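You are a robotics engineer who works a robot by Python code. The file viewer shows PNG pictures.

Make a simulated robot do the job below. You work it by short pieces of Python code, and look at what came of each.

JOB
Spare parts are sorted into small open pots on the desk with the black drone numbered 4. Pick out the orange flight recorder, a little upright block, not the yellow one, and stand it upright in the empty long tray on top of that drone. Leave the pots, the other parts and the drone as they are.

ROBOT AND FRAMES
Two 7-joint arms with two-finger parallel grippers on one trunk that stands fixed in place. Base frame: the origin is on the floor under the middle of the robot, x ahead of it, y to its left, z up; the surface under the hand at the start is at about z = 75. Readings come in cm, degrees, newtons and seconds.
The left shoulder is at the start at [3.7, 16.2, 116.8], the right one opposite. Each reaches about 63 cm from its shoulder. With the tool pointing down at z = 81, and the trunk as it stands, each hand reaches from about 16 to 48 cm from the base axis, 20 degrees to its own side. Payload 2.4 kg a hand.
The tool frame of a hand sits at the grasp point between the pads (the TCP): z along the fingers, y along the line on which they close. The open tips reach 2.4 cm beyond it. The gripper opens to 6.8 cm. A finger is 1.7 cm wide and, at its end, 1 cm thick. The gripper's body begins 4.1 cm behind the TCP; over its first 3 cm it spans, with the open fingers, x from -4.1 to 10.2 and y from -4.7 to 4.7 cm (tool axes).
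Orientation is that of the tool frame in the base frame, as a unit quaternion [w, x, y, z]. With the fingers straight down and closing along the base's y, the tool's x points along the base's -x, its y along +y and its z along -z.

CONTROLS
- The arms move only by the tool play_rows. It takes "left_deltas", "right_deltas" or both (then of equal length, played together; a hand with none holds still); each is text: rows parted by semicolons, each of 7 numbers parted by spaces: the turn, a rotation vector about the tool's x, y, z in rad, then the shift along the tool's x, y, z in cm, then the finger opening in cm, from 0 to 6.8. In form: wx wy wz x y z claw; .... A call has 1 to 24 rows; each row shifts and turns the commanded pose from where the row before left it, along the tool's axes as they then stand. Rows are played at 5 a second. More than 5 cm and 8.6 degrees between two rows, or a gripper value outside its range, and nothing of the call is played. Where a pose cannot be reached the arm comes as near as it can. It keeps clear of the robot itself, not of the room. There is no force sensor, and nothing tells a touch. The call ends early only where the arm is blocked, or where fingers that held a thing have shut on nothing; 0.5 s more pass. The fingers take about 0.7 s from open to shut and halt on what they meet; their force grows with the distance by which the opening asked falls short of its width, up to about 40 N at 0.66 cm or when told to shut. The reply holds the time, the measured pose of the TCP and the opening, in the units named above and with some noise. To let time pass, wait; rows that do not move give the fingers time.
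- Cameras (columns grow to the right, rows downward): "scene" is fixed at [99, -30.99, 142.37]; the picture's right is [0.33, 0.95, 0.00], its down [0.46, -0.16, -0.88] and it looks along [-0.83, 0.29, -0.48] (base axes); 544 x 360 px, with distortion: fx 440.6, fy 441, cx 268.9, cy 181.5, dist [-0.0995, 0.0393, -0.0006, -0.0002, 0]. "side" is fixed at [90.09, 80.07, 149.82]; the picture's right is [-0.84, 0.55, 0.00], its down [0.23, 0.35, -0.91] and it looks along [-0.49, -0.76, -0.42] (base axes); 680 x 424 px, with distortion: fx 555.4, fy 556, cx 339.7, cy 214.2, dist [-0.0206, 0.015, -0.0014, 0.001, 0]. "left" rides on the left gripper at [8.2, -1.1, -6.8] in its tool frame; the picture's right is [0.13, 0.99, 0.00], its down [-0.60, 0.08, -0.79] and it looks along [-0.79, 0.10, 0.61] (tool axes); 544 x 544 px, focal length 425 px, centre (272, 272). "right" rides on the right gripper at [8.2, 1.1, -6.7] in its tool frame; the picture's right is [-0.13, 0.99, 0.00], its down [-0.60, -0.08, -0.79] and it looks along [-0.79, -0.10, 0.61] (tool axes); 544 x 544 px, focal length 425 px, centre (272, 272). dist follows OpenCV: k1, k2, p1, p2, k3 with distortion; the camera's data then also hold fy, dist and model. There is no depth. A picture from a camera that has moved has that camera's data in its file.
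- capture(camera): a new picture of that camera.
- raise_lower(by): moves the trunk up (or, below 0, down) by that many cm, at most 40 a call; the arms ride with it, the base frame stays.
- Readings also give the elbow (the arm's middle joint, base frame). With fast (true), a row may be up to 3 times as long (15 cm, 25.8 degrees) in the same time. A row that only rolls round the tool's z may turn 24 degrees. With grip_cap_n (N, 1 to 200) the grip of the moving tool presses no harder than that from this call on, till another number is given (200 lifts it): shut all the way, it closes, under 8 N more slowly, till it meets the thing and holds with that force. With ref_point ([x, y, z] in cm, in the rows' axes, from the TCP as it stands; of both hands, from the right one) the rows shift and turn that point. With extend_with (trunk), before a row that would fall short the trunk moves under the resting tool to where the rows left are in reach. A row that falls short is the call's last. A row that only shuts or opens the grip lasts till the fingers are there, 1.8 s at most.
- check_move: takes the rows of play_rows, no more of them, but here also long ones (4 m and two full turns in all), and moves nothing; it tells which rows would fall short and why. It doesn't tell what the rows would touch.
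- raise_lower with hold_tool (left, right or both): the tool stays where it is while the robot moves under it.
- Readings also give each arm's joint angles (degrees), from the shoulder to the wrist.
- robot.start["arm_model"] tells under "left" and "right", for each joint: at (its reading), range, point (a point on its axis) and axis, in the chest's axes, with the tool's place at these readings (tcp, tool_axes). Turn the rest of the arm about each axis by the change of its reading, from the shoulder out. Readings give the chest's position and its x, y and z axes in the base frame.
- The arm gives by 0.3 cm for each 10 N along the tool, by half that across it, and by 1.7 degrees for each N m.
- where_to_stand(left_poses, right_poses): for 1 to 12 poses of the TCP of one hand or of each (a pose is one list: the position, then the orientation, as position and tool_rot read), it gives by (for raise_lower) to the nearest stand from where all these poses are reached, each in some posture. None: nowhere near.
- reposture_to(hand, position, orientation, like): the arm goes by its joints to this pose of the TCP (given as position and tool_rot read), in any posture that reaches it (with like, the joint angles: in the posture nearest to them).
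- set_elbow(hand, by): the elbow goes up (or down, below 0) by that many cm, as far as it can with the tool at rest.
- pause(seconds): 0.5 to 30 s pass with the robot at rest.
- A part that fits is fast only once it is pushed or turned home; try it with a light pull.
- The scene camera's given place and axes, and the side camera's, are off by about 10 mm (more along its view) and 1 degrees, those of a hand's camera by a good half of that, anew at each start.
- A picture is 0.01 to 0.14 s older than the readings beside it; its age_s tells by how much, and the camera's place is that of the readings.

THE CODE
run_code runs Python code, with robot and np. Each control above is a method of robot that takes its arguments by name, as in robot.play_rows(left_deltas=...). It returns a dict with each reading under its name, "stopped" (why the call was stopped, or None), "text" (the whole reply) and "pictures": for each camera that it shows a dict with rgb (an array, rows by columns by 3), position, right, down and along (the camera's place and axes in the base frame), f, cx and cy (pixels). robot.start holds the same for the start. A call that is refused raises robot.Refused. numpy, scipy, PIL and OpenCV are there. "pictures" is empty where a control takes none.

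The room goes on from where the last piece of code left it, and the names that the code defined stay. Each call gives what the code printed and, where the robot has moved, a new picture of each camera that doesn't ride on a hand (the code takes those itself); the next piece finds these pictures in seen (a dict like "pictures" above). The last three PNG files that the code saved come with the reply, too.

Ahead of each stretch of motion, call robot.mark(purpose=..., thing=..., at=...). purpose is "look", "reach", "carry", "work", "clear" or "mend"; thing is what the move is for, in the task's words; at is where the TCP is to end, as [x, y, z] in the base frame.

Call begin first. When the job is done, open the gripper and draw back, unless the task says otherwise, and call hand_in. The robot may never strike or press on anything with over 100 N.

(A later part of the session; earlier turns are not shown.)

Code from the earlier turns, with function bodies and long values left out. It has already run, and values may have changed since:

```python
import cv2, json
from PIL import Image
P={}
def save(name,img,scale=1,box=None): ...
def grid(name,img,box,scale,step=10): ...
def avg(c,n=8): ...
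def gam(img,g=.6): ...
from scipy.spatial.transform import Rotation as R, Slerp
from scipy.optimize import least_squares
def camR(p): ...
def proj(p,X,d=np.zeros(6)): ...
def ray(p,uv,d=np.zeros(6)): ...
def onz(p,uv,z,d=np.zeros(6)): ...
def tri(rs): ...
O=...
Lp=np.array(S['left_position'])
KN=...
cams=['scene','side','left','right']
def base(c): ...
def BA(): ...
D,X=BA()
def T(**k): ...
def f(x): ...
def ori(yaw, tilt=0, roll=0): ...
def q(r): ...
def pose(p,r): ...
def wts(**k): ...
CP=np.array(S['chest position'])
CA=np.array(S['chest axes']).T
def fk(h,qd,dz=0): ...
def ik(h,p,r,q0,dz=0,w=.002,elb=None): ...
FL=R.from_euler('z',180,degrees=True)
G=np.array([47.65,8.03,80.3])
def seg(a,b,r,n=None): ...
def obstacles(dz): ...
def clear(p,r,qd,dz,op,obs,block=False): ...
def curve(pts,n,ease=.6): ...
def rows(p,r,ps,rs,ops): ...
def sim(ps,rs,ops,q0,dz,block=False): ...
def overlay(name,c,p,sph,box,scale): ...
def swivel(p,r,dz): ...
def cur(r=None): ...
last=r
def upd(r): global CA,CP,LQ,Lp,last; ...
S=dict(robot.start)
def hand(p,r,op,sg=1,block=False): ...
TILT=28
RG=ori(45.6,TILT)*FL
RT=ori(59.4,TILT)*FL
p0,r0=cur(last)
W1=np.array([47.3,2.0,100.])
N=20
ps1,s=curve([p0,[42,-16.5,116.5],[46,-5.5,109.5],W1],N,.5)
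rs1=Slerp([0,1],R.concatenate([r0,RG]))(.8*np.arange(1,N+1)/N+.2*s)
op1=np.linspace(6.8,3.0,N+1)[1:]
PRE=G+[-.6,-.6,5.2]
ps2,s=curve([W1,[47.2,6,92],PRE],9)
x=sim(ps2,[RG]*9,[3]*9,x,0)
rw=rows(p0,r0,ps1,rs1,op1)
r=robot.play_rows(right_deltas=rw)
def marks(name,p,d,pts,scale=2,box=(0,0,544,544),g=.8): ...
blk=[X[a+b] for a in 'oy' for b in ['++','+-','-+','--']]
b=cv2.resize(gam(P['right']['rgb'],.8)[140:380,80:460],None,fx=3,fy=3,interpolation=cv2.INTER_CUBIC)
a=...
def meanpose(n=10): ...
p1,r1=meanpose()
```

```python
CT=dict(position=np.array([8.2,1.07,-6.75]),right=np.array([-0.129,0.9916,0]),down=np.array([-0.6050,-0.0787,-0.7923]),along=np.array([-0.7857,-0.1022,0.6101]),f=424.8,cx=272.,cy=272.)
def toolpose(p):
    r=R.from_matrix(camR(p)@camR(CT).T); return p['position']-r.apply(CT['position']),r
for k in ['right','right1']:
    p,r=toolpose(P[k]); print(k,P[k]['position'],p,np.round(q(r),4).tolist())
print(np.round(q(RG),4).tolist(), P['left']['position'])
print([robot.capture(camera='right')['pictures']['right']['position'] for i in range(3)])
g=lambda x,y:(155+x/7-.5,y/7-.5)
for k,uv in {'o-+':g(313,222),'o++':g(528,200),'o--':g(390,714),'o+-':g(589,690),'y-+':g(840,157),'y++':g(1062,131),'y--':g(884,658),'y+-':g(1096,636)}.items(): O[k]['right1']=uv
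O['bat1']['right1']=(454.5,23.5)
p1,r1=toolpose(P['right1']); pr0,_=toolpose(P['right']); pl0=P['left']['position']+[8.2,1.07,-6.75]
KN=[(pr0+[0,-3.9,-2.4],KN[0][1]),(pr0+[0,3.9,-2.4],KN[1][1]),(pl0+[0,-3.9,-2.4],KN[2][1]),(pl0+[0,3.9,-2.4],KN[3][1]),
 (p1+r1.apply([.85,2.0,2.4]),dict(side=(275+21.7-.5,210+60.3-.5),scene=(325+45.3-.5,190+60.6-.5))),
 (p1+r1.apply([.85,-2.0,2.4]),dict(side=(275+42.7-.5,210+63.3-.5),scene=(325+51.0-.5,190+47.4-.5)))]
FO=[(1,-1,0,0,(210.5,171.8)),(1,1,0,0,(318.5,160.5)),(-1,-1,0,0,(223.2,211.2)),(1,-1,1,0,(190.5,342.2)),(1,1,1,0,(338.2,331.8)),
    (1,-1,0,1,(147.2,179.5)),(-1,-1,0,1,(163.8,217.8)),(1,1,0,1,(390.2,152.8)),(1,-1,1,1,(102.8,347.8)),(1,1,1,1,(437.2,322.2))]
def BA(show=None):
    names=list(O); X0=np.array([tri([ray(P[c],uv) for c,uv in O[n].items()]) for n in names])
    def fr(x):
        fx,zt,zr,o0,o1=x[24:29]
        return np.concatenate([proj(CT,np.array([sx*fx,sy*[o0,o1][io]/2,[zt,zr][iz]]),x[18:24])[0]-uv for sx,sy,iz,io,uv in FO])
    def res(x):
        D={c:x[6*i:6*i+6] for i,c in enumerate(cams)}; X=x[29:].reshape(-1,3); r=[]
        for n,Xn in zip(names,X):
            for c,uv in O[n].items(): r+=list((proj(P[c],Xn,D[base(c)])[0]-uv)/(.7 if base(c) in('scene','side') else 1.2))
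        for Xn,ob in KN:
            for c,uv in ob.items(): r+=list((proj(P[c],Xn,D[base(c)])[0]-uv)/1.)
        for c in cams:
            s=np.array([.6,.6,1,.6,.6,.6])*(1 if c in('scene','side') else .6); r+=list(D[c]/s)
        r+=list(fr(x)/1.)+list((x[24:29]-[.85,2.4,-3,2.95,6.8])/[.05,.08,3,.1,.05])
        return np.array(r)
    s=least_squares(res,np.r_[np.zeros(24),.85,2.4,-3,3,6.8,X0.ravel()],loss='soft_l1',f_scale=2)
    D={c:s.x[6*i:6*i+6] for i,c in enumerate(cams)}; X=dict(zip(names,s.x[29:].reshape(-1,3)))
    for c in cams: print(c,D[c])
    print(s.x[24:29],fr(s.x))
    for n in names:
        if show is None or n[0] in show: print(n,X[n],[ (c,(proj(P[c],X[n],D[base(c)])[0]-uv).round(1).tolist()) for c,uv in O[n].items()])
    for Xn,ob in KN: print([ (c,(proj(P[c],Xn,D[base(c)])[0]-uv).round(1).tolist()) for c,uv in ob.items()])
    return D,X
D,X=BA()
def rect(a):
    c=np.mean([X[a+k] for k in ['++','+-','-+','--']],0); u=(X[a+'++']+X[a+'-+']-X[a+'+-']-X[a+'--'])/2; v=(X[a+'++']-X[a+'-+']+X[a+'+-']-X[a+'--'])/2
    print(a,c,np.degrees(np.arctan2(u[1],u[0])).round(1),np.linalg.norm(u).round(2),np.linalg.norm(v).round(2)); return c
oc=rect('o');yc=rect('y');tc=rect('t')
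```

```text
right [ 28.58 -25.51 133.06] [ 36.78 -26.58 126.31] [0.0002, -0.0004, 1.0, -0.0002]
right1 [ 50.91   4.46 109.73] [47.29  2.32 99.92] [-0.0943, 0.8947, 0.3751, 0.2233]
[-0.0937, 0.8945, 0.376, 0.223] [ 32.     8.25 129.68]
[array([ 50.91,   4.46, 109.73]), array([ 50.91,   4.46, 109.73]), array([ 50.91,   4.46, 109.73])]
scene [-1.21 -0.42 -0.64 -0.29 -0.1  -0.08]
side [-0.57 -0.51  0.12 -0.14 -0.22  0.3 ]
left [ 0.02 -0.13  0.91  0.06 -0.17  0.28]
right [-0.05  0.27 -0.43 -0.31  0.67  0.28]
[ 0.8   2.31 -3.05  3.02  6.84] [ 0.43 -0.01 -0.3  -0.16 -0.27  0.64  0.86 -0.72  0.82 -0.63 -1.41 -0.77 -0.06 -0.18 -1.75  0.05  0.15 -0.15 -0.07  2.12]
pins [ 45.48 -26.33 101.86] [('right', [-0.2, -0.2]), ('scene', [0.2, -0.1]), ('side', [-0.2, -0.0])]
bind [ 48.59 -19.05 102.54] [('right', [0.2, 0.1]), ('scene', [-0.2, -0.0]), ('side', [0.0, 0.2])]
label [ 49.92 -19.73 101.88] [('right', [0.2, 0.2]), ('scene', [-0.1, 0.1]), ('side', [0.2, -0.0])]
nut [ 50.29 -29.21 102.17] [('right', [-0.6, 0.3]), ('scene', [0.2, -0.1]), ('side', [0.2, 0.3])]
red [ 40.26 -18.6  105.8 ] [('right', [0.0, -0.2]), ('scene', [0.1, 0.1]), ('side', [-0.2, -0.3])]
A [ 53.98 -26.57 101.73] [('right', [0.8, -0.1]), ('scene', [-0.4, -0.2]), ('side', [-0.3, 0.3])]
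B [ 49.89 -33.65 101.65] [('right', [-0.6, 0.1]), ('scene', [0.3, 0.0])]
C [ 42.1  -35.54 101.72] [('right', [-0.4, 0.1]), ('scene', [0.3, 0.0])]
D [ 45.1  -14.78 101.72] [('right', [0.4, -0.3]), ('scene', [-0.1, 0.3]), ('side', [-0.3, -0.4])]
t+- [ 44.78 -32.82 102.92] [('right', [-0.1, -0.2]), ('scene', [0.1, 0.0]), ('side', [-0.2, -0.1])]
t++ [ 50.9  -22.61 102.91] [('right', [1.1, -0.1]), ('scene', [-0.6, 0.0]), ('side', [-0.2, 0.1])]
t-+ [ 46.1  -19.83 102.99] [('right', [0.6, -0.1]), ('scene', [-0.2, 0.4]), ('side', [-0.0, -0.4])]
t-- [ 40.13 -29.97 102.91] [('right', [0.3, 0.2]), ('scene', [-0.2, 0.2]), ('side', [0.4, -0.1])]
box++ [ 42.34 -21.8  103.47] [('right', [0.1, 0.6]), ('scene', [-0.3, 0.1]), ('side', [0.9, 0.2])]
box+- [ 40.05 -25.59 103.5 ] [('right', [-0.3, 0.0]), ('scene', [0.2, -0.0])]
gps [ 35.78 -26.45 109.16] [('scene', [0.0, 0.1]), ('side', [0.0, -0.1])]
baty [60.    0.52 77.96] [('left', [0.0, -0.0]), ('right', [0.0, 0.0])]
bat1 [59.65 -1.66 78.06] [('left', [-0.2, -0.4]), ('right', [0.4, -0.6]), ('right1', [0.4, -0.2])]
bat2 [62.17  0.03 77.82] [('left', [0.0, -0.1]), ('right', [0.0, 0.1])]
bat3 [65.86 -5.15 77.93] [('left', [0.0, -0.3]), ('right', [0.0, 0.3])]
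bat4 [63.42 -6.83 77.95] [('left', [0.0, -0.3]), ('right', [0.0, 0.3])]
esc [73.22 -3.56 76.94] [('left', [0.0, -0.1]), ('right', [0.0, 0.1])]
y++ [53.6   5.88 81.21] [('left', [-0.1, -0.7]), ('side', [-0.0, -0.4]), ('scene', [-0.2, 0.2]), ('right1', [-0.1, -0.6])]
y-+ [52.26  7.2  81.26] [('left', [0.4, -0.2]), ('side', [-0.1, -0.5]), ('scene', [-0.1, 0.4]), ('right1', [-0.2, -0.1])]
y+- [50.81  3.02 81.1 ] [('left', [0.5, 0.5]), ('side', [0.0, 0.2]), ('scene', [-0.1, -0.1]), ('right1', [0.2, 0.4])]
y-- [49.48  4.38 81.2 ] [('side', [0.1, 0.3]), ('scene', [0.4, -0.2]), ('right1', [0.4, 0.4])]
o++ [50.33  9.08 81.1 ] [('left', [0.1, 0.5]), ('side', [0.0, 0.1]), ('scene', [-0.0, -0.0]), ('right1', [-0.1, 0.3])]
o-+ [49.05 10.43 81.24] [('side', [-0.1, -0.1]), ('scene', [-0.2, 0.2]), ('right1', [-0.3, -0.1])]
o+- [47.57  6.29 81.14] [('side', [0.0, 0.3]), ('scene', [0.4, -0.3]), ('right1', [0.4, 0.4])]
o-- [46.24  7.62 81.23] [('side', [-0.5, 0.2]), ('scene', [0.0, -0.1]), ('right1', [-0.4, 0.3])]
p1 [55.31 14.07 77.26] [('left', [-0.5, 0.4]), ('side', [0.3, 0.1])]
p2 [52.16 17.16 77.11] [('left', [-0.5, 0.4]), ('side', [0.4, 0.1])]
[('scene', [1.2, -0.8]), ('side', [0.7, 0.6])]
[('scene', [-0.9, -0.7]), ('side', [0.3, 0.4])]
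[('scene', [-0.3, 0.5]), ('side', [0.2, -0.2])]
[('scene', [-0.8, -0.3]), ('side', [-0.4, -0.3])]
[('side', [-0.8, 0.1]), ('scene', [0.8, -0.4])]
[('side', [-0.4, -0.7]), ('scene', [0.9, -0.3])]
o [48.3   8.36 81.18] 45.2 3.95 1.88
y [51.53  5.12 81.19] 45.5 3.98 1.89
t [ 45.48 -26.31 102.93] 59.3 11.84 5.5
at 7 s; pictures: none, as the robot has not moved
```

```python
U=np.array([np.cos(np.radians(45.4)),np.sin(np.radians(45.4)),0]); V=np.array([-U[1],U[0],0])
G=oc-.3*U; G[2]=80.2
PRE=G+[0,0,4.5]-.5*U
# commanded pose so far: W1 up to the noise of the reading it began from
pc=(W1+cur(last)[0]+p1)/3; print(pc)
ps2,s=curve([pc,[47.5,6,92],PRE],10,.7)
rw=rows(pc,RG,ps2,[RG]*10,[3]*10)
sim(ps2,[RG]*10,[3]*10,last['right_joint angles'],0)
c=robot.check_move(right_deltas=rw+'; '+rows(PRE,RG,[G],[RG],[3]))['text']; print(c)
if 'every row' in c:
    robot.mark(purpose='reach',thing='orange flight recorder',at=[float(a) for a in G])
    r=robot.play_rows(right_deltas=rw); print(r['text']); upd(r)
    P['right2']=avg('right',4); print(toolpose(P['right2'])[0],PRE)
    blk=[X[a+b] for a in 'oy' for b in ['++','+-','-+','--']]
    marks('a.png',P['right2'],D['right'],blk)
```

```text
[47.26  2.16 99.97]
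[47.3  2.6 99.3] [ 126.    9. -129.   75.  -53.   42.    5.] 0.0 [ 26. -18. 120.] [(4.0, 'arm-left'), (4.1, 'hand-left'), (4.1, 'hand-mon')]
[47.3  3.3 98.1] [ 124.    7. -130.   75.  -53.   40.    6.] 0.0 [ 27. -17. 120.] [(3.4, 'arm-left'), (3.7, 'hand-left'), (4.2, 'hand-mon')]
[47.4  4.1 96.5] [ 122.    5. -131.   73.  -54.   38.    7.] 0.0 [ 27. -16. 119.] [(3.1, 'arm-left'), (3.4, 'hand-left'), (4.3, 'hand-mon')]
[47.4  5.  94.6] [ 120.    3. -132.   72.  -55.   36.    8.] 0.0 [ 27. -15. 118.] [(3.4, 'arm-left'), (3.7, 'hand-left'), (4.5, 'hand-mon')]
[47.5  5.8 92.6] [ 116.    0. -133.   69.  -56.   34.    9.] 0.0 [ 28. -14. 116.] [(4.3, 'arm-left'), (4.6, 'hand-left'), (4.7, 'hand-mon')]
[47.5  6.4 90.6] [ 113.   -2. -134.   67.  -57.   32.    9.] 0.0 [ 28. -13. 115.] [(5.0, 'hand-mon'), (5.4, 'arm-left'), (5.9, 'arm-fold')]
[47.6  7.  88.6] [ 110.   -4. -135.   64.  -58.   31.    9.] 0.0 [ 28. -13. 113.] [(4.9, 'arm-fold'), (5.2, 'hand-mon'), (6.6, 'arm-left')]
[47.7  7.4 86.9] [ 106.   -5. -136.   61.  -58.   30.    9.] 0.0 [ 28. -12. 112.] [(4.2, 'arm-fold'), (5.4, 'hand-mon'), (6.8, 'hand-fold')]
[47.7  7.7 85.5] [ 104.   -7. -136.   58.  -58.   29.    8.] 0.0 [ 28. -11. 111.] [(3.5, 'arm-fold'), (5.5, 'hand-mon'), (6.4, 'hand-fold')]
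[47.7  7.8 84.7] [ 102.   -7. -136.   56.  -59.   29.    8.] 0.0 [ 28. -11. 110.] [(3.2, 'arm-fold'), (5.6, 'hand-mon'), (6.2, 'hand-fold')]
every row is in reach
time_s: 9.7
left_position: [40.31, 9.45, 115.95]
left_tool_rot: [-0.001, -0.001, 1.0, 0.0]
left_opening: 6.8
left_joint angles: [129.0, 19.9, -89.2, 60.9, -67.5, 114.8, -133.8]
left_elbow: [24.22, 21.93, 122.42]
right_position: [47.86, 7.74, 84.78]
right_tool_rot: [-0.094, 0.895, 0.375, 0.224]
right_opening: 2.89
right_joint angles: [100.1, -3.9, -129.1, 59.0, -71.6, 31.9, 14.5]
right_elbow: [28.5, -12.07, 109.55]
right joints allow a turn about the tool's z of: [170.0, -180.0]
trunk travel left (down, up): [-31.2, 53.7]
chest position: [3.28, 0.18, 109.86]
chest axes: [[0.9936, -0.0001, -0.1126], [0.0, 1.0, -0.0008], [0.1126, 0.0008, 0.9936]]
[47.83  7.63 84.6 ] [47.74  7.79 84.7 ]
at 10 s; pictures: scene, side, a.png
```

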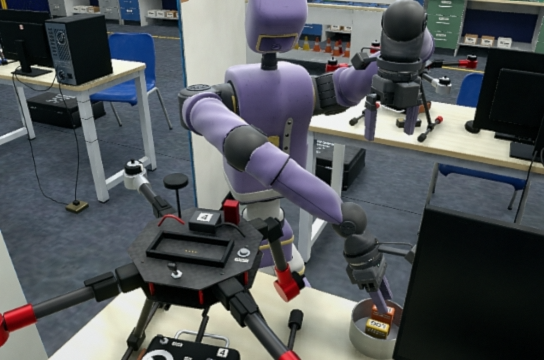

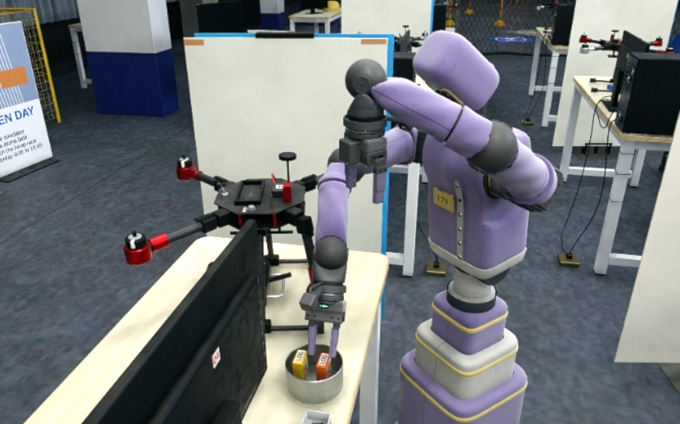

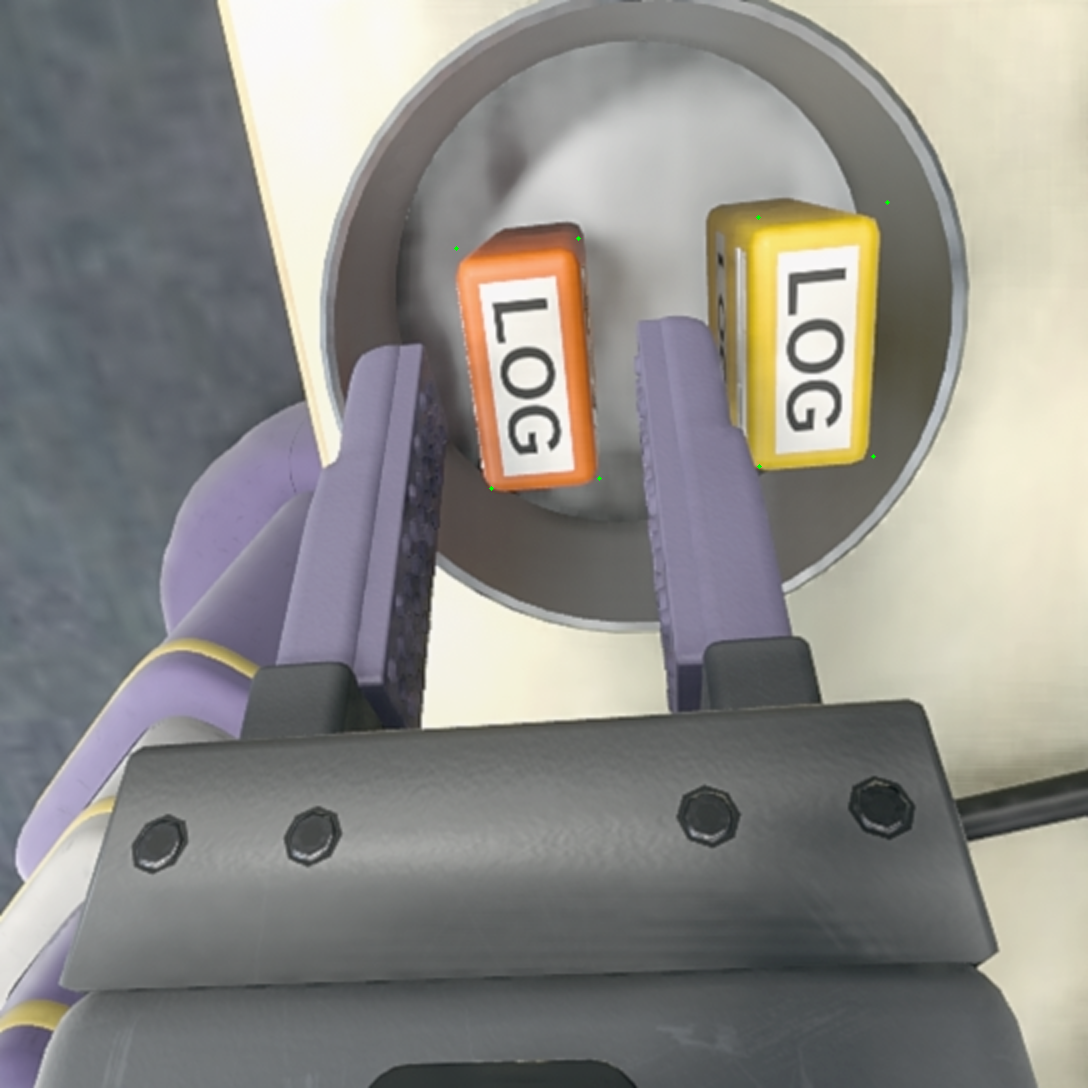

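```python
h=lambda x,y:(x/2-.5,y/2-.5)
c2={'o-+':h(457,259),'o++':h(577,248),'o--':h(488,492),'o+-':h(597,484),'y-+':h(753,226),'y++':h(880,214),'y--':h(756,470),'y+-':h(866,462)}
p2,r2=toolpose(P['right2'])
for z in [81.18,80.95,80.8]:
    Q={k:onz(P['right2'],uv,z,D['right']) for k,uv in c2.items()}
    o_=np.mean([Q[k] for k in Q if k[0]=='o'],0); y_=np.mean([Q[k] for k in Q if k[0]=='y'],0)
    print(z,o_,'sep',np.linalg.norm(o_-y_).round(2),'rel u,v,z',((o_-p2)@U).round(2),((o_-p2)@V).round(2),(o_-p2)[2].round(2),np.linalg.norm(Q['o++']-Q['o+-']).round(2),np.linalg.norm(Q['o++']-Q['o-+']).round(2))
# label corners, sharp in both hand views
lab1=[g(348,266),g(492,247),g(412,669),g(547,654),g(878,198),g(1028,181),g(917,609),g(1057,596)]
lab2=[h(478,283),h(556,276),h(503,476),h(575,471),h(778,252),h(859,245),h(776,455),h(851,449)]
Lb=np.array([T(right1=a,right2=b) for a,b in zip(lab1,lab2)]); print(Lb, Lb[:4].mean(0), Lb[4:].mean(0))
def circ(ob):
    def f(x): return np.concatenate([[np.linalg.norm(onz(P[c],uv,x[2],D[base(c)])[:2]-x[:2])-x[3] for uv in ob[c]] for c in ob])
    s=least_squares(f,[49,6,78,5.5]); print(s.x,np.abs(s.fun).max().round(2)); return s.x
pot=circ({'right1':[g(92,380),g(130,600),g(300,880),g(690,1037),g(1050,895),g(1240,380),g(1150,60),g(190,10)],'right2':[h(333,310),h(365,190),h(450,75),h(560,12),h(830,42),h(930,175),h(955,290),h(930,430),h(840,555),h(630,622),h(500,595)]})
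fl=circ({'right1':[g(222,420),g(280,680),g(450,885),g(715,970),g(980,885),g(1150,690),g(1208,400),g(1130,115),g(300,115)],'right2':[h(402,240),h(440,145),h(520,72),h(630,40),h(740,65),h(820,135),h(852,200),h(620,522),h(540,508)]})
print('block from pot centre',(oc[:2]-pot[:2])@U[:2],(oc[:2]-pot[:2])@V[:2])
sim([G],[RG],[3],last['right_joint angles'],0); swivel(G,RG,0)
print(fk('right',last['right_joint angles'])[0],fk('right',last['right_joint angles'])[2][3])
save('a.png',gam(seen['scene']['rgb']),4,(180,90,450,360))
```

```text
81.18 [48.19  8.31 81.18] sep 4.54 rel u,v,z 0.74 0.22 -3.42 3.88 1.87
80.95 [48.13  8.29 80.95] sep 4.61 rel u,v,z 0.68 0.25 -3.65 3.94 1.9
80.8 [48.1   8.27 80.8 ] sep 4.66 rel u,v,z 0.65 0.26 -3.8 3.99 1.92
[[49.    9.86 81.99]
 [49.84  9.01 81.92]
 [46.74  7.66 81.64]
 [47.59  6.79 81.64]
 [52.14  6.71 81.64]
 [53.01  5.82 81.4 ]
 [49.92  4.45 81.59]
 [50.76  3.56 81.46]] [48.29  8.33 81.8 ] [51.46  5.13 81.52]
[49.51  7.05 80.65  5.14] 0.09
[49.48  7.02 75.58  5.16] 0.17
block from pot centre 0.08418517993064584 1.78223996981882
[48.1  8.1 80.2] [  88.   -8. -127.   43.  -70.   33.    3.] 0.0 [ 28. -10. 105.] [(1.2, 'arm-fold'), (5.5, 'hand-mon'), (5.6, 'arm-plate')]
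   [  93.  -14. -146.   43.  -41.   26.   -6.] 0.0 [ 27.4  -8.8 106.4] [(2.7, 'arm-fold'), (5.5, 'hand-mon')]
   [  89.   -9. -130.   43.  -65.   31.    2.] 0.0 [ 27.6 -10.1 105.2] [(1.4, 'arm-fold'), (5.5, 'hand-mon')]
   [  82.   -5. -110.   43.  -89.   39.    6.] 0.0 [ 27.4 -11.3 103.2] [(0.5, 'arm-fold'), (4.9, 'arm-plate')]
   [  75.   -4.  -90.   43. -108.   47.    4.] 0.0 [ 26.7 -11.6 101.1] [(0.9, 'arm-fold'), (4.9, 'arm-plate')]
   [  67.   -5.  -70.   43. -125.   55.   -1.] 0.0 [ 25.8 -11.3  99.1] [(1.4, 'arm-fold'), (5.5, 'hand-mon')]
   [  61.   -9.  -50.   43. -142.   61.   -8.] 0.0 [ 24.6 -10.1  97.5] [(2.2, 'arm-fold'), (5.5, 'hand-mon')]
[47.38  7.77 84.83] [ 28.46 -12.27 109.7 ]
at 10 s; pictures: a.png
```

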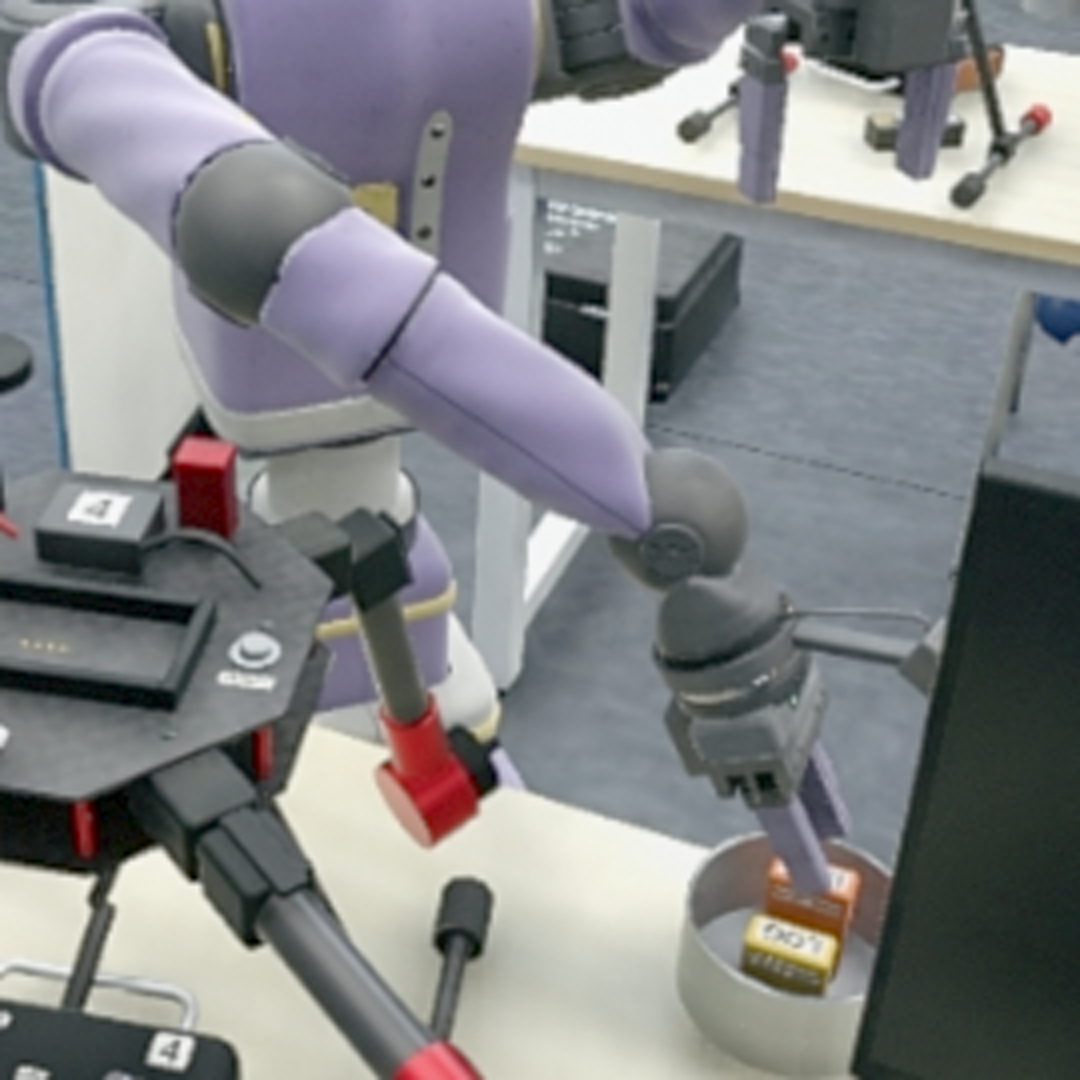

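```python
d=.42*U+.17*V+np.array([0,0,-4.4])
pc=(p2+cur(last)[0]+PRE)/3
ps3=[pc+np.r_[d[:2]*a,d[2]*b] for a,b in [(.4,.1),(.8,.3),(.95,.55),(1,.78),(1,.93),(1,1)]]
robot.mark(purpose='reach',thing='orange flight recorder',at=[float(a) for a in ps3[-1]])
r=robot.play_rows(right_deltas=rows(pc,RG,ps3,[RG]*6,[3]*6)); print(r['text']); upd(r); pc=ps3[-1]
P['right3']=avg('right',3); print(toolpose(P['right3'])[0],pc)
marks('a.png',P['right3'],D['right'],blk)
```

```text
time_s: 11.4
left_position: [40.31, 9.45, 115.95]
left_tool_rot: [-0.001, -0.001, 1.0, 0.0]
left_opening: 6.8
left_joint angles: [129.1, 19.8, -89.1, 60.8, -67.5, 114.9, -133.8]
left_elbow: [24.22, 21.93, 122.42]
right_position: [48.06, 8.04, 80.27]
right_tool_rot: [-0.094, 0.895, 0.375, 0.224]
right_opening: 2.89
right_joint angles: [89.0, -6.9, -125.5, 47.1, -75.4, 32.1, 9.0]
right_elbow: [27.7, -11.13, 105.34]
right joints allow a turn about the tool's z of: [170.0, -180.0]
trunk travel left (down, up): [-31.2, 53.7]
chest position: [3.25, 0.07, 109.96]
chest axes: [[0.9936, -0.0001, -0.1129], [0.0, 1.0, -0.0009], [0.1129, 0.0009, 0.9936]]
[48.03  8.17 80.16] [47.98  8.14 80.29]
at 11 s; pictures: scene, side, a.png
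```

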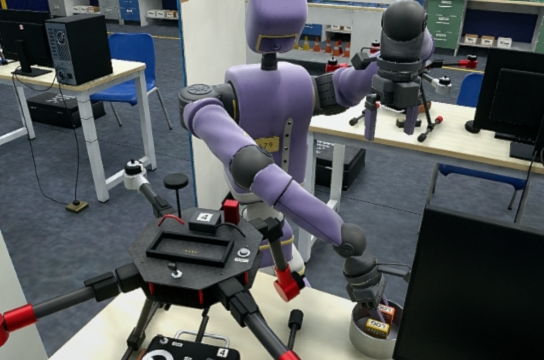

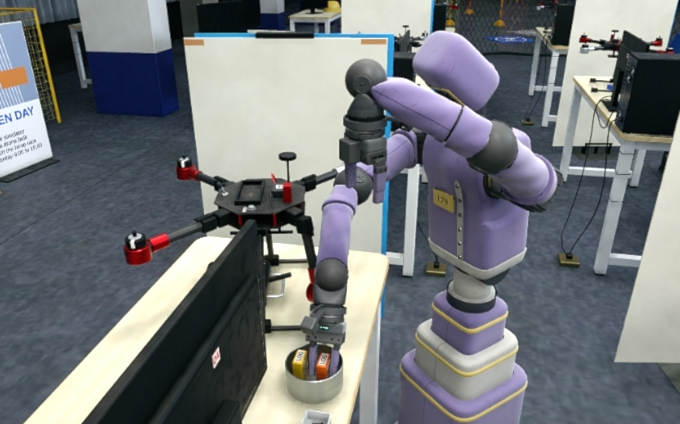

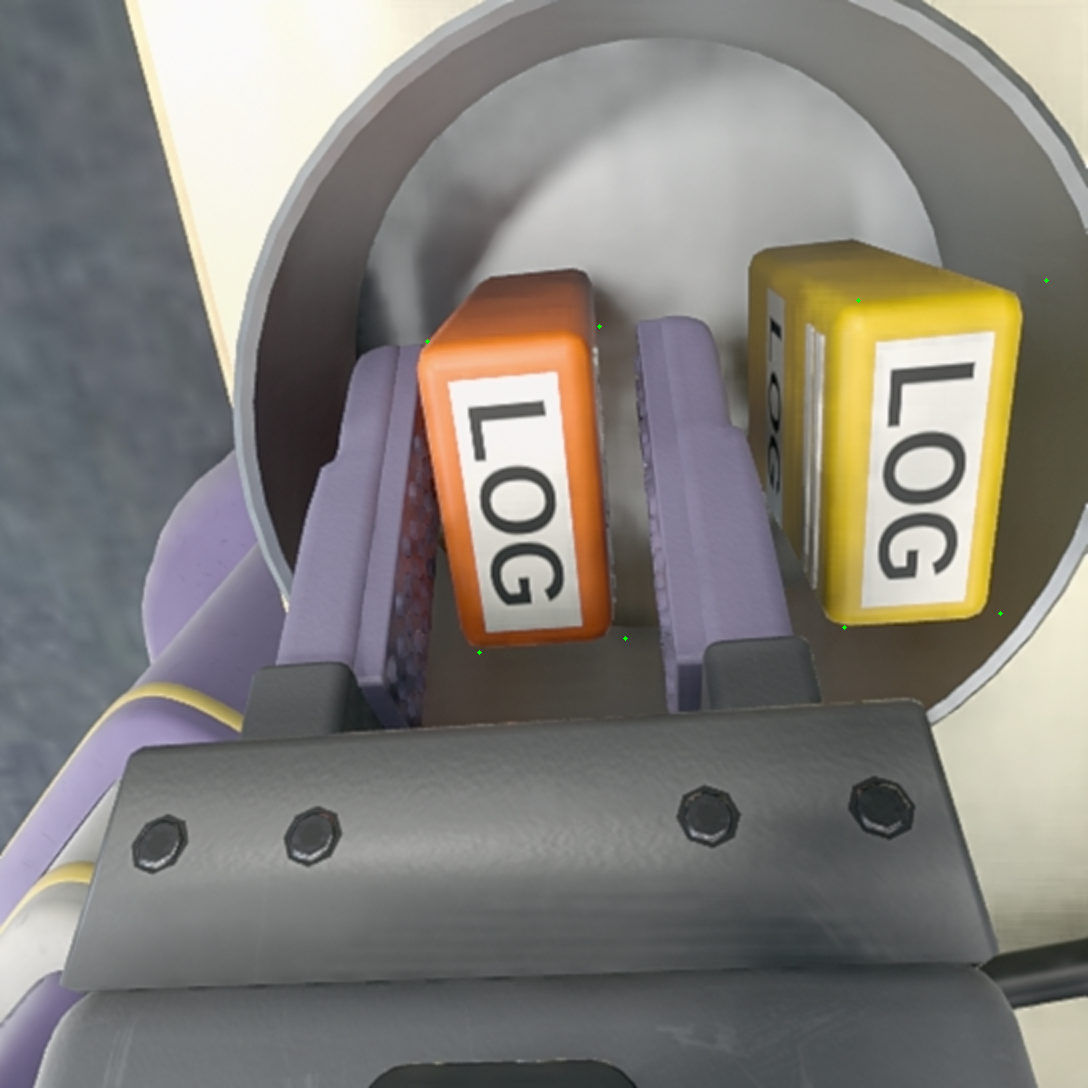

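```python
robot.mark(purpose='reach',thing='orange flight recorder',at=[float(a) for a in pc])
r=robot.play_rows(right_deltas='0 0 0 0 0 0 0',grip_cap_n=20); print(r['text']); upd(r)
P['right4']=avg('right',3); print(toolpose(P['right4'])[0],pc)
save('a.png',gam(P['right4']['rgb'],.8),2)
lab3=[h(448,381),h(558,372),h(486,632),h(582,626),h(876,342),h(995,332),h(861,607),h(964,601)]
Lb=np.array([T(right1=a,right2=b,right3=c) for a,b,c in zip(lab1,lab2,lab3)]); print(Lb, Lb[:4].mean(0), Lb[4:].mean(0))
fl=circ({'right1':[g(222,420),g(280,680),g(450,885),g(715,970),g(980,885),g(1150,690),g(1208,400),g(1130,115),g(300,115)],'right2':[h(402,240),h(440,145),h(520,72),h(630,40),h(740,65),h(820,135),h(852,200),h(620,522),h(540,508)],'right3':[h(358,320),h(385,210),h(450,122),h(550,58),h(660,37),h(780,60),h(880,135),h(940,255),h(635,627)]})
```

```text
time_s: 13.2
left_position: [40.31, 9.46, 115.95]
left_tool_rot: [-0.001, -0.001, 1.0, 0.0]
left_opening: 6.8
left_joint angles: [129.1, 19.8, -89.1, 60.8, -67.5, 114.9, -133.8]
left_elbow: [24.22, 21.93, 122.42]
right_position: [47.92, 8.23, 80.1]
right_tool_rot: [-0.091, 0.895, 0.375, 0.223]
right_opening: 1.96
right_joint angles: [89.3, -7.0, -125.9, 47.6, -75.7, 32.1, 9.9]
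right_elbow: [27.77, -11.3, 105.23]
right joints allow a turn about the tool's z of: [170.0, -180.0]
trunk travel left (down, up): [-31.2, 53.7]
chest position: [3.26, 0.07, 109.96]
chest axes: [[0.9936, -0.0001, -0.1129], [0.0, 1.0, -0.0009], [0.1129, 0.0009, 0.9936]]
[47.96  8.19 80.25] [47.98  8.14 80.29]
[[48.95  9.94 81.59]
 [49.79  9.08 81.52]
 [46.66  7.7  81.41]
 [47.51  6.82 81.37]
 [52.13  6.71 81.32]
 [53.    5.8  81.18]
 [49.87  4.44 81.32]
 [50.72  3.53 81.25]] [48.23  8.38 81.47] [51.43  5.12 81.27]
[49.46  7.07 75.32  5.22] 0.17
at 13 s; pictures: scene, side, a.png
```

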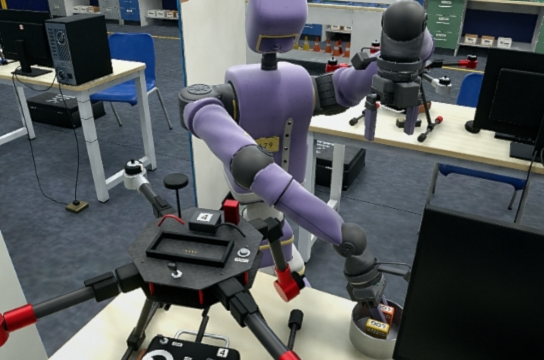

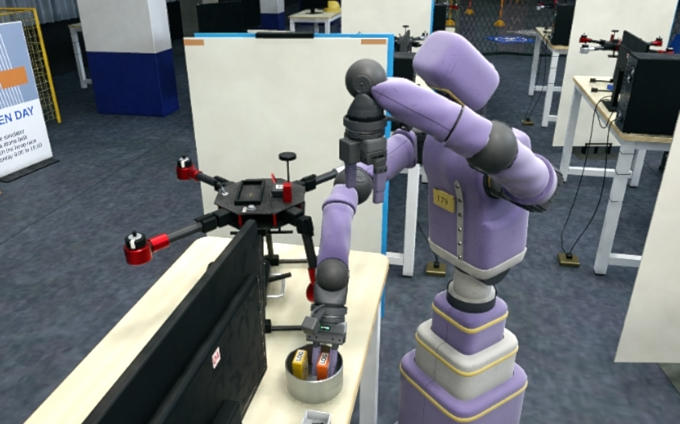

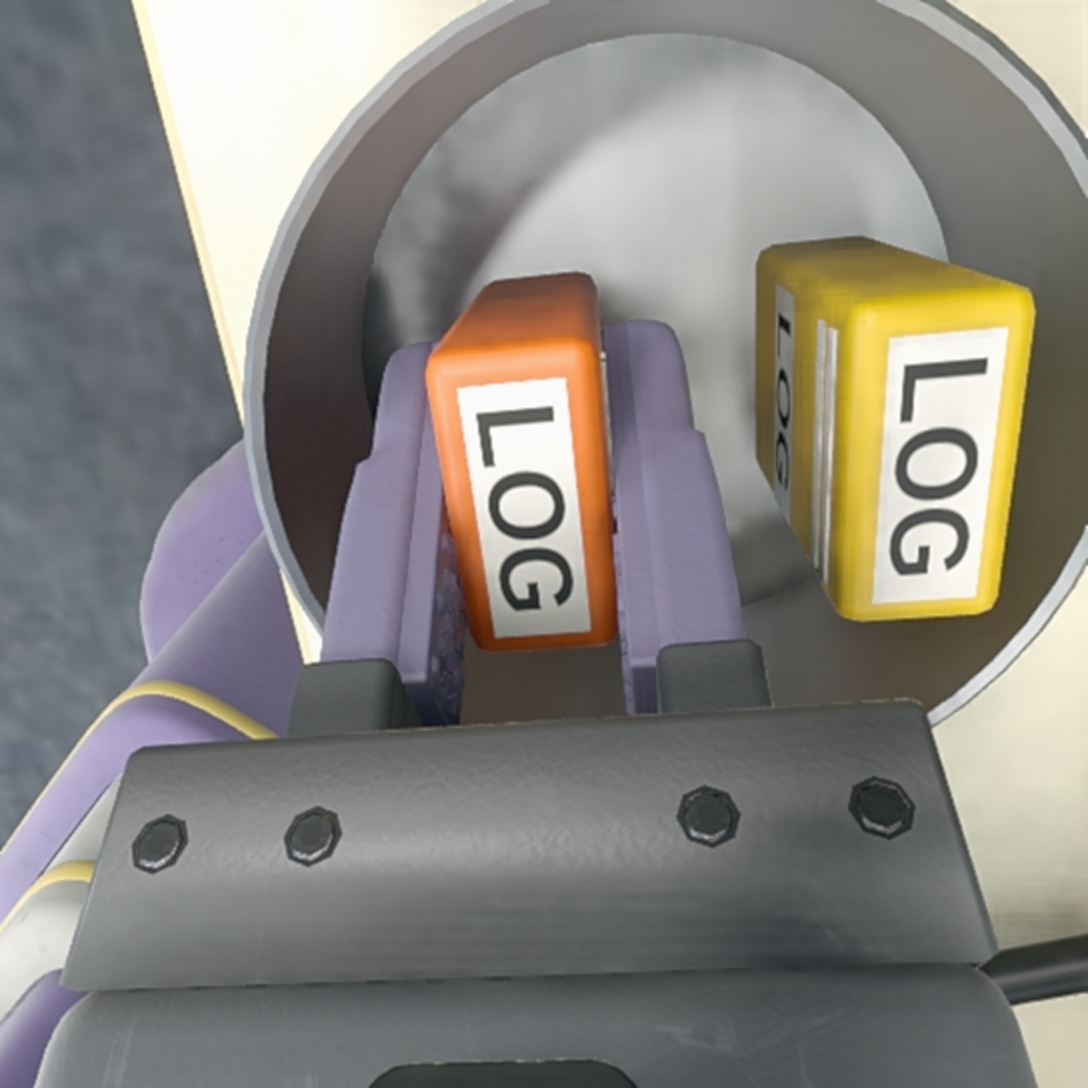

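```python
UT=np.array([np.cos(np.radians(59.3)),np.sin(np.radians(59.3)),0]); VT=np.array([-UT[1],UT[0],0])
pc=np.array([47.99,8.15,80.22]); GZ=80.22
PL=tc-.3*UT; PL[2]=101.8+4.9
HOV=PL+[0,0,2.3]
wp=[pc,pc+[0,0,3.5],pc+[0,0,7.5],[47.8,5.6,94.5],[47.7,1.6,101.5],[47.6,-5,109],[47,-16,111.8],[PL[0]+.3,PL[1]+2.2,111],HOV]
ps4,s=curve(wp,24,.85)
rs4=Slerp([0,1],R.concatenate([RG,RT]))(np.clip((s-.25)/.65,0,1))
x=sim(ps4,rs4,[2]*24,last['right_joint angles'],0,True)
sim([PL],[RT],[3.6],x,0)
rw=rows(pc,RG,ps4,rs4,[0]*24)
print(np.linalg.norm(np.diff(np.vstack([pc,ps4]),axis=0),axis=1))
print(robot.check_move(right_deltas=rw)['text'])
print(robot.check_move(right_deltas=rows(pc,RG,list(ps4[1::2])+[PL-[0,0,.5]],list(rs4[1::2])+[RT],[0]*13))['text'])
```

```text
[48.   8.2 80.8] [  88.   -7. -124.   44.  -74.   34.    6.] 0.0 [ 28. -11. 105.] [(1.1, 'arm-fold'), (5.3, 'arm-plate'), (5.6, 'hand-mon')]
[48.   8.2 81.8] [  91.   -6. -124.   47.  -74.   34.    7.] 0.0 [ 28. -11. 106.] [(1.2, 'arm-fold'), (5.3, 'arm-plate'), (5.6, 'hand-mon')]
[48.   8.2 83.3] [  93.   -5. -124.   50.  -74.   35.    9.] 0.0 [ 28. -12. 107.] [(1.6, 'arm-fold'), (5.4, 'arm-plate'), (5.6, 'hand-mon')]
[48.   8.2 85.1] [  97.   -4. -124.   54.  -74.   36.   11.] 0.0 [ 28. -12. 109.] [(2.4, 'arm-fold'), (5.6, 'hand-mon'), (5.9, 'arm-plate')]
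[48.   8.2 87.3] [ 100.   -3. -123.   57.  -73.   38.   12.] 0.0 [ 28. -13. 110.] [(3.5, 'arm-fold'), (5.6, 'hand-mon'), (6.3, 'arm-red')]
[48.   7.8 89.6] [ 104.   -1. -122.   60.  -72.   40.   13.] 0.0 [ 28. -13. 112.] [(4.8, 'arm-fold'), (5.4, 'hand-mon'), (5.8, 'arm-left')]
[47.9  6.8 92.1] [ 108.    2. -121.   65.  -71.   42.   13.] 0.0 [ 28. -15. 114.] [(4.3, 'arm-left'), (4.6, 'hand-left'), (4.9, 'hand-mon')]
[47.8  5.5 94.8] [ 112.    6. -119.   69.  -70.   44.   12.] 0.0 [ 28. -16. 115.] [(3.1, 'arm-left'), (3.4, 'hand-left'), (4.3, 'hand-mon')]
[47.8  4.1 97.5] [ 115.    9. -117.   71.  -68.   48.    8.] 0.0 [ 28. -18. 117.] [(3.1, 'arm-left'), (3.4, 'hand-left'), (4.0, 'hand-mon')]
[ 47.7   2.4 100.2] [ 118.   13. -115.   72.  -65.   52.    4.] 0.0 [ 27. -19. 118.] [(3.8, 'hand-mon'), (4.4, 'hand-left'), (4.5, 'arm-left')]
[ 47.7   0.6 103. ] [ 121.   17. -112.   72.  -63.   56.   -0.] 0.0 [ 27. -21. 119.] [(4.5, 'hand-mon'), (5.3, 'hand-left'), (6.4, 'arm-left')]
[ 47.7  -1.4 105.8] [ 123.   20. -110.   71.  -60.   61.   -5.] 0.0 [ 26. -22. 120.] [(5.9, 'hand-left'), (6.4, 'hand-mon'), (8.2, 'arm-gps')]
[ 47.6  -3.7 108.2] [ 125.   23. -109.   69.  -58.   66.  -10.] 0.0 [ 25. -23. 120.] [(7.4, 'hand-fold'), (7.8, 'hand-left'), (8.6, 'arm-gps')]
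[ 47.6  -6.3 109.6] [ 126.   27. -108.   68.  -57.   70.  -15.] 0.0 [ 25. -24. 120.] [(6.7, 'hand-fold'), (7.4, 'hand-plate'), (8.7, 'arm-gps')]
[ 47.4  -9.3 110.7] [ 127.   30. -107.   67.  -56.   74.  -21.] 0.0 [ 24. -26. 120.] [(5.6, 'hand-plate'), (6.4, 'hand-fold'), (7.9, 'hand-red')]
[ 47.3 -12.4 111.4] [ 128.   34. -106.   65.  -55.   77.  -26.] 0.0 [ 23. -27. 120.] [(4.4, 'hand-plate'), (5.9, 'hand-red'), (6.1, 'hand-fold')]
[ 47.1 -15.3 111.8] [ 128.   37. -106.   63.  -55.   81.  -32.] 0.0 [ 23. -28. 120.] [(4.1, 'hand-plate'), (4.4, 'hand-red'), (6.0, 'hand-fold')]
[ 46.8 -18.  111.8] [ 128.   40. -106.   61.  -54.   83.  -36.] 0.0 [ 22. -30. 120.] [(3.5, 'hand-red'), (4.0, 'hand-plate'), (6.2, 'hand-fold')]
[ 46.3 -20.5 111.6] [ 128.   43. -106.   60.  -54.   86.  -41.] 0.0 [ 21. -30. 119.] [(3.3, 'hand-red'), (3.8, 'hand-plate'), (5.9, 'hand-gps')]
[ 45.9 -22.7 111.3] [ 127.   45. -106.   58.  -55.   87.  -45.] 0.0 [ 21. -31. 119.] [(3.5, 'hand-plate'), (3.8, 'hand-red'), (5.5, 'hand-gps')]
[ 45.6 -24.3 111. ] [ 127.   47. -106.   57.  -55.   88.  -47.] 0.0 [ 21. -32. 119.] [(3.2, 'hand-plate'), (4.5, 'hand-red'), (5.3, 'hand-gps')]
[ 45.5 -25.4 110.3] [ 127.   48. -107.   57.  -55.   88.  -49.] 0.0 [ 20. -32. 118.] [(2.6, 'hand-plate'), (5.1, 'hand-gps'), (5.1, 'hand-red')]
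[ 45.4 -26.2 109.5] [ 126.   50. -107.   57.  -55.   88.  -50.] 0.0 [ 20. -33. 118.] [(1.7, 'hand-plate'), (4.6, 'hand-gps'), (5.5, 'hand-red')]
[ 45.3 -26.6 109. ] [ 125.   51. -107.   58.  -55.   87.  -51.] 0.0 [ 20. -33. 118.] [(1.2, 'hand-plate'), (4.3, 'hand-gps'), (5.8, 'hand-red')]
[ 45.3 -26.6 106.7] [ 123.   53. -108.   62.  -56.   83.  -51.] 0.0 [ 20. -34. 117.] [(2.5, 'hand-plate'), (2.9, 'hand-gps'), (4.8, 'hand-red')]
[0.59 1.04 1.45 1.83 2.15 2.37 2.73 2.94 3.06 3.19 3.28 3.52 3.3  2.94 3.18 3.21 2.97 2.7  2.56 2.18 1.67 1.33 1.12 0.64]
every row is in reach
every row is in reach
at 13 s; pictures: scene, side
```

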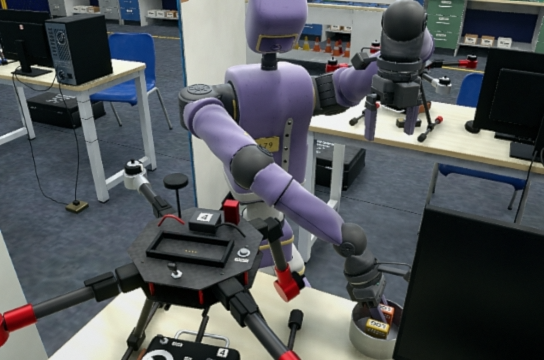

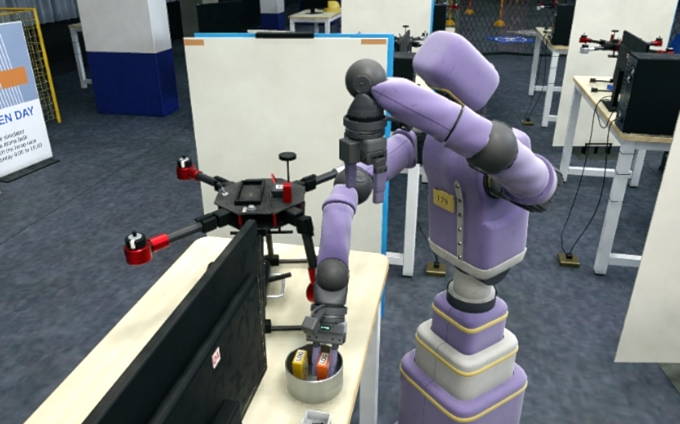

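```python
robot.mark(purpose='carry',thing='orange flight recorder',at=[float(a) for a in PL])
r=robot.play_rows(right_deltas=rw); print(r['text']); upd(r); pc=HOV
P['right5']=avg('right',4); P['scene5']=avg('scene',6); P['side5']=avg('side',6); print(toolpose(P['right5'])[0],pc)
trp=[X['t'+b] for b in ['++','+-','-+','--']]+[X[k] for k in ['pins','bind','nut','red','A','B','D','label']]
marks('a.png',P['right5'],D['right'],trp,g=.65)
grid('b.png',gam(P['scene5']['rgb']),(135,165,255,275),10)
grid('c.png',gam(P['side5']['rgb']),(205,125,305,220),11)
```

```text
time_s: 19.3
left_position: [40.31, 9.44, 115.78]
left_tool_rot: [-0.001, -0.001, 1.0, 0.001]
left_opening: 6.8
left_joint angles: [129.0, 19.9, -89.2, 60.7, -67.6, 114.8, -133.9]
left_elbow: [24.22, 21.93, 122.42]
right_position: [45.18, -26.69, 109.04]
right_tool_rot: [-0.12, 0.843, 0.481, 0.21]
right_opening: 1.96
right_joint angles: [125.4, 52.4, -104.4, 61.2, -57.4, 88.0, -48.6]
right_elbow: [19.27, -33.34, 117.5]
right joints allow a turn about the tool's z of: [230.0, -120.0]
trunk travel left (down, up): [-31.2, 53.7]
chest position: [3.4, -0.06, 109.86]
chest axes: [[0.9937, 0.0001, -0.1124], [0.0, 1.0, 0.0013], [0.1124, -0.0013, 0.9937]]
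[ 45.37 -26.69 109.02] [ 45.32 -26.56 109.  ]
at 19 s; pictures: scene, side, a.png, b.png, c.png
```

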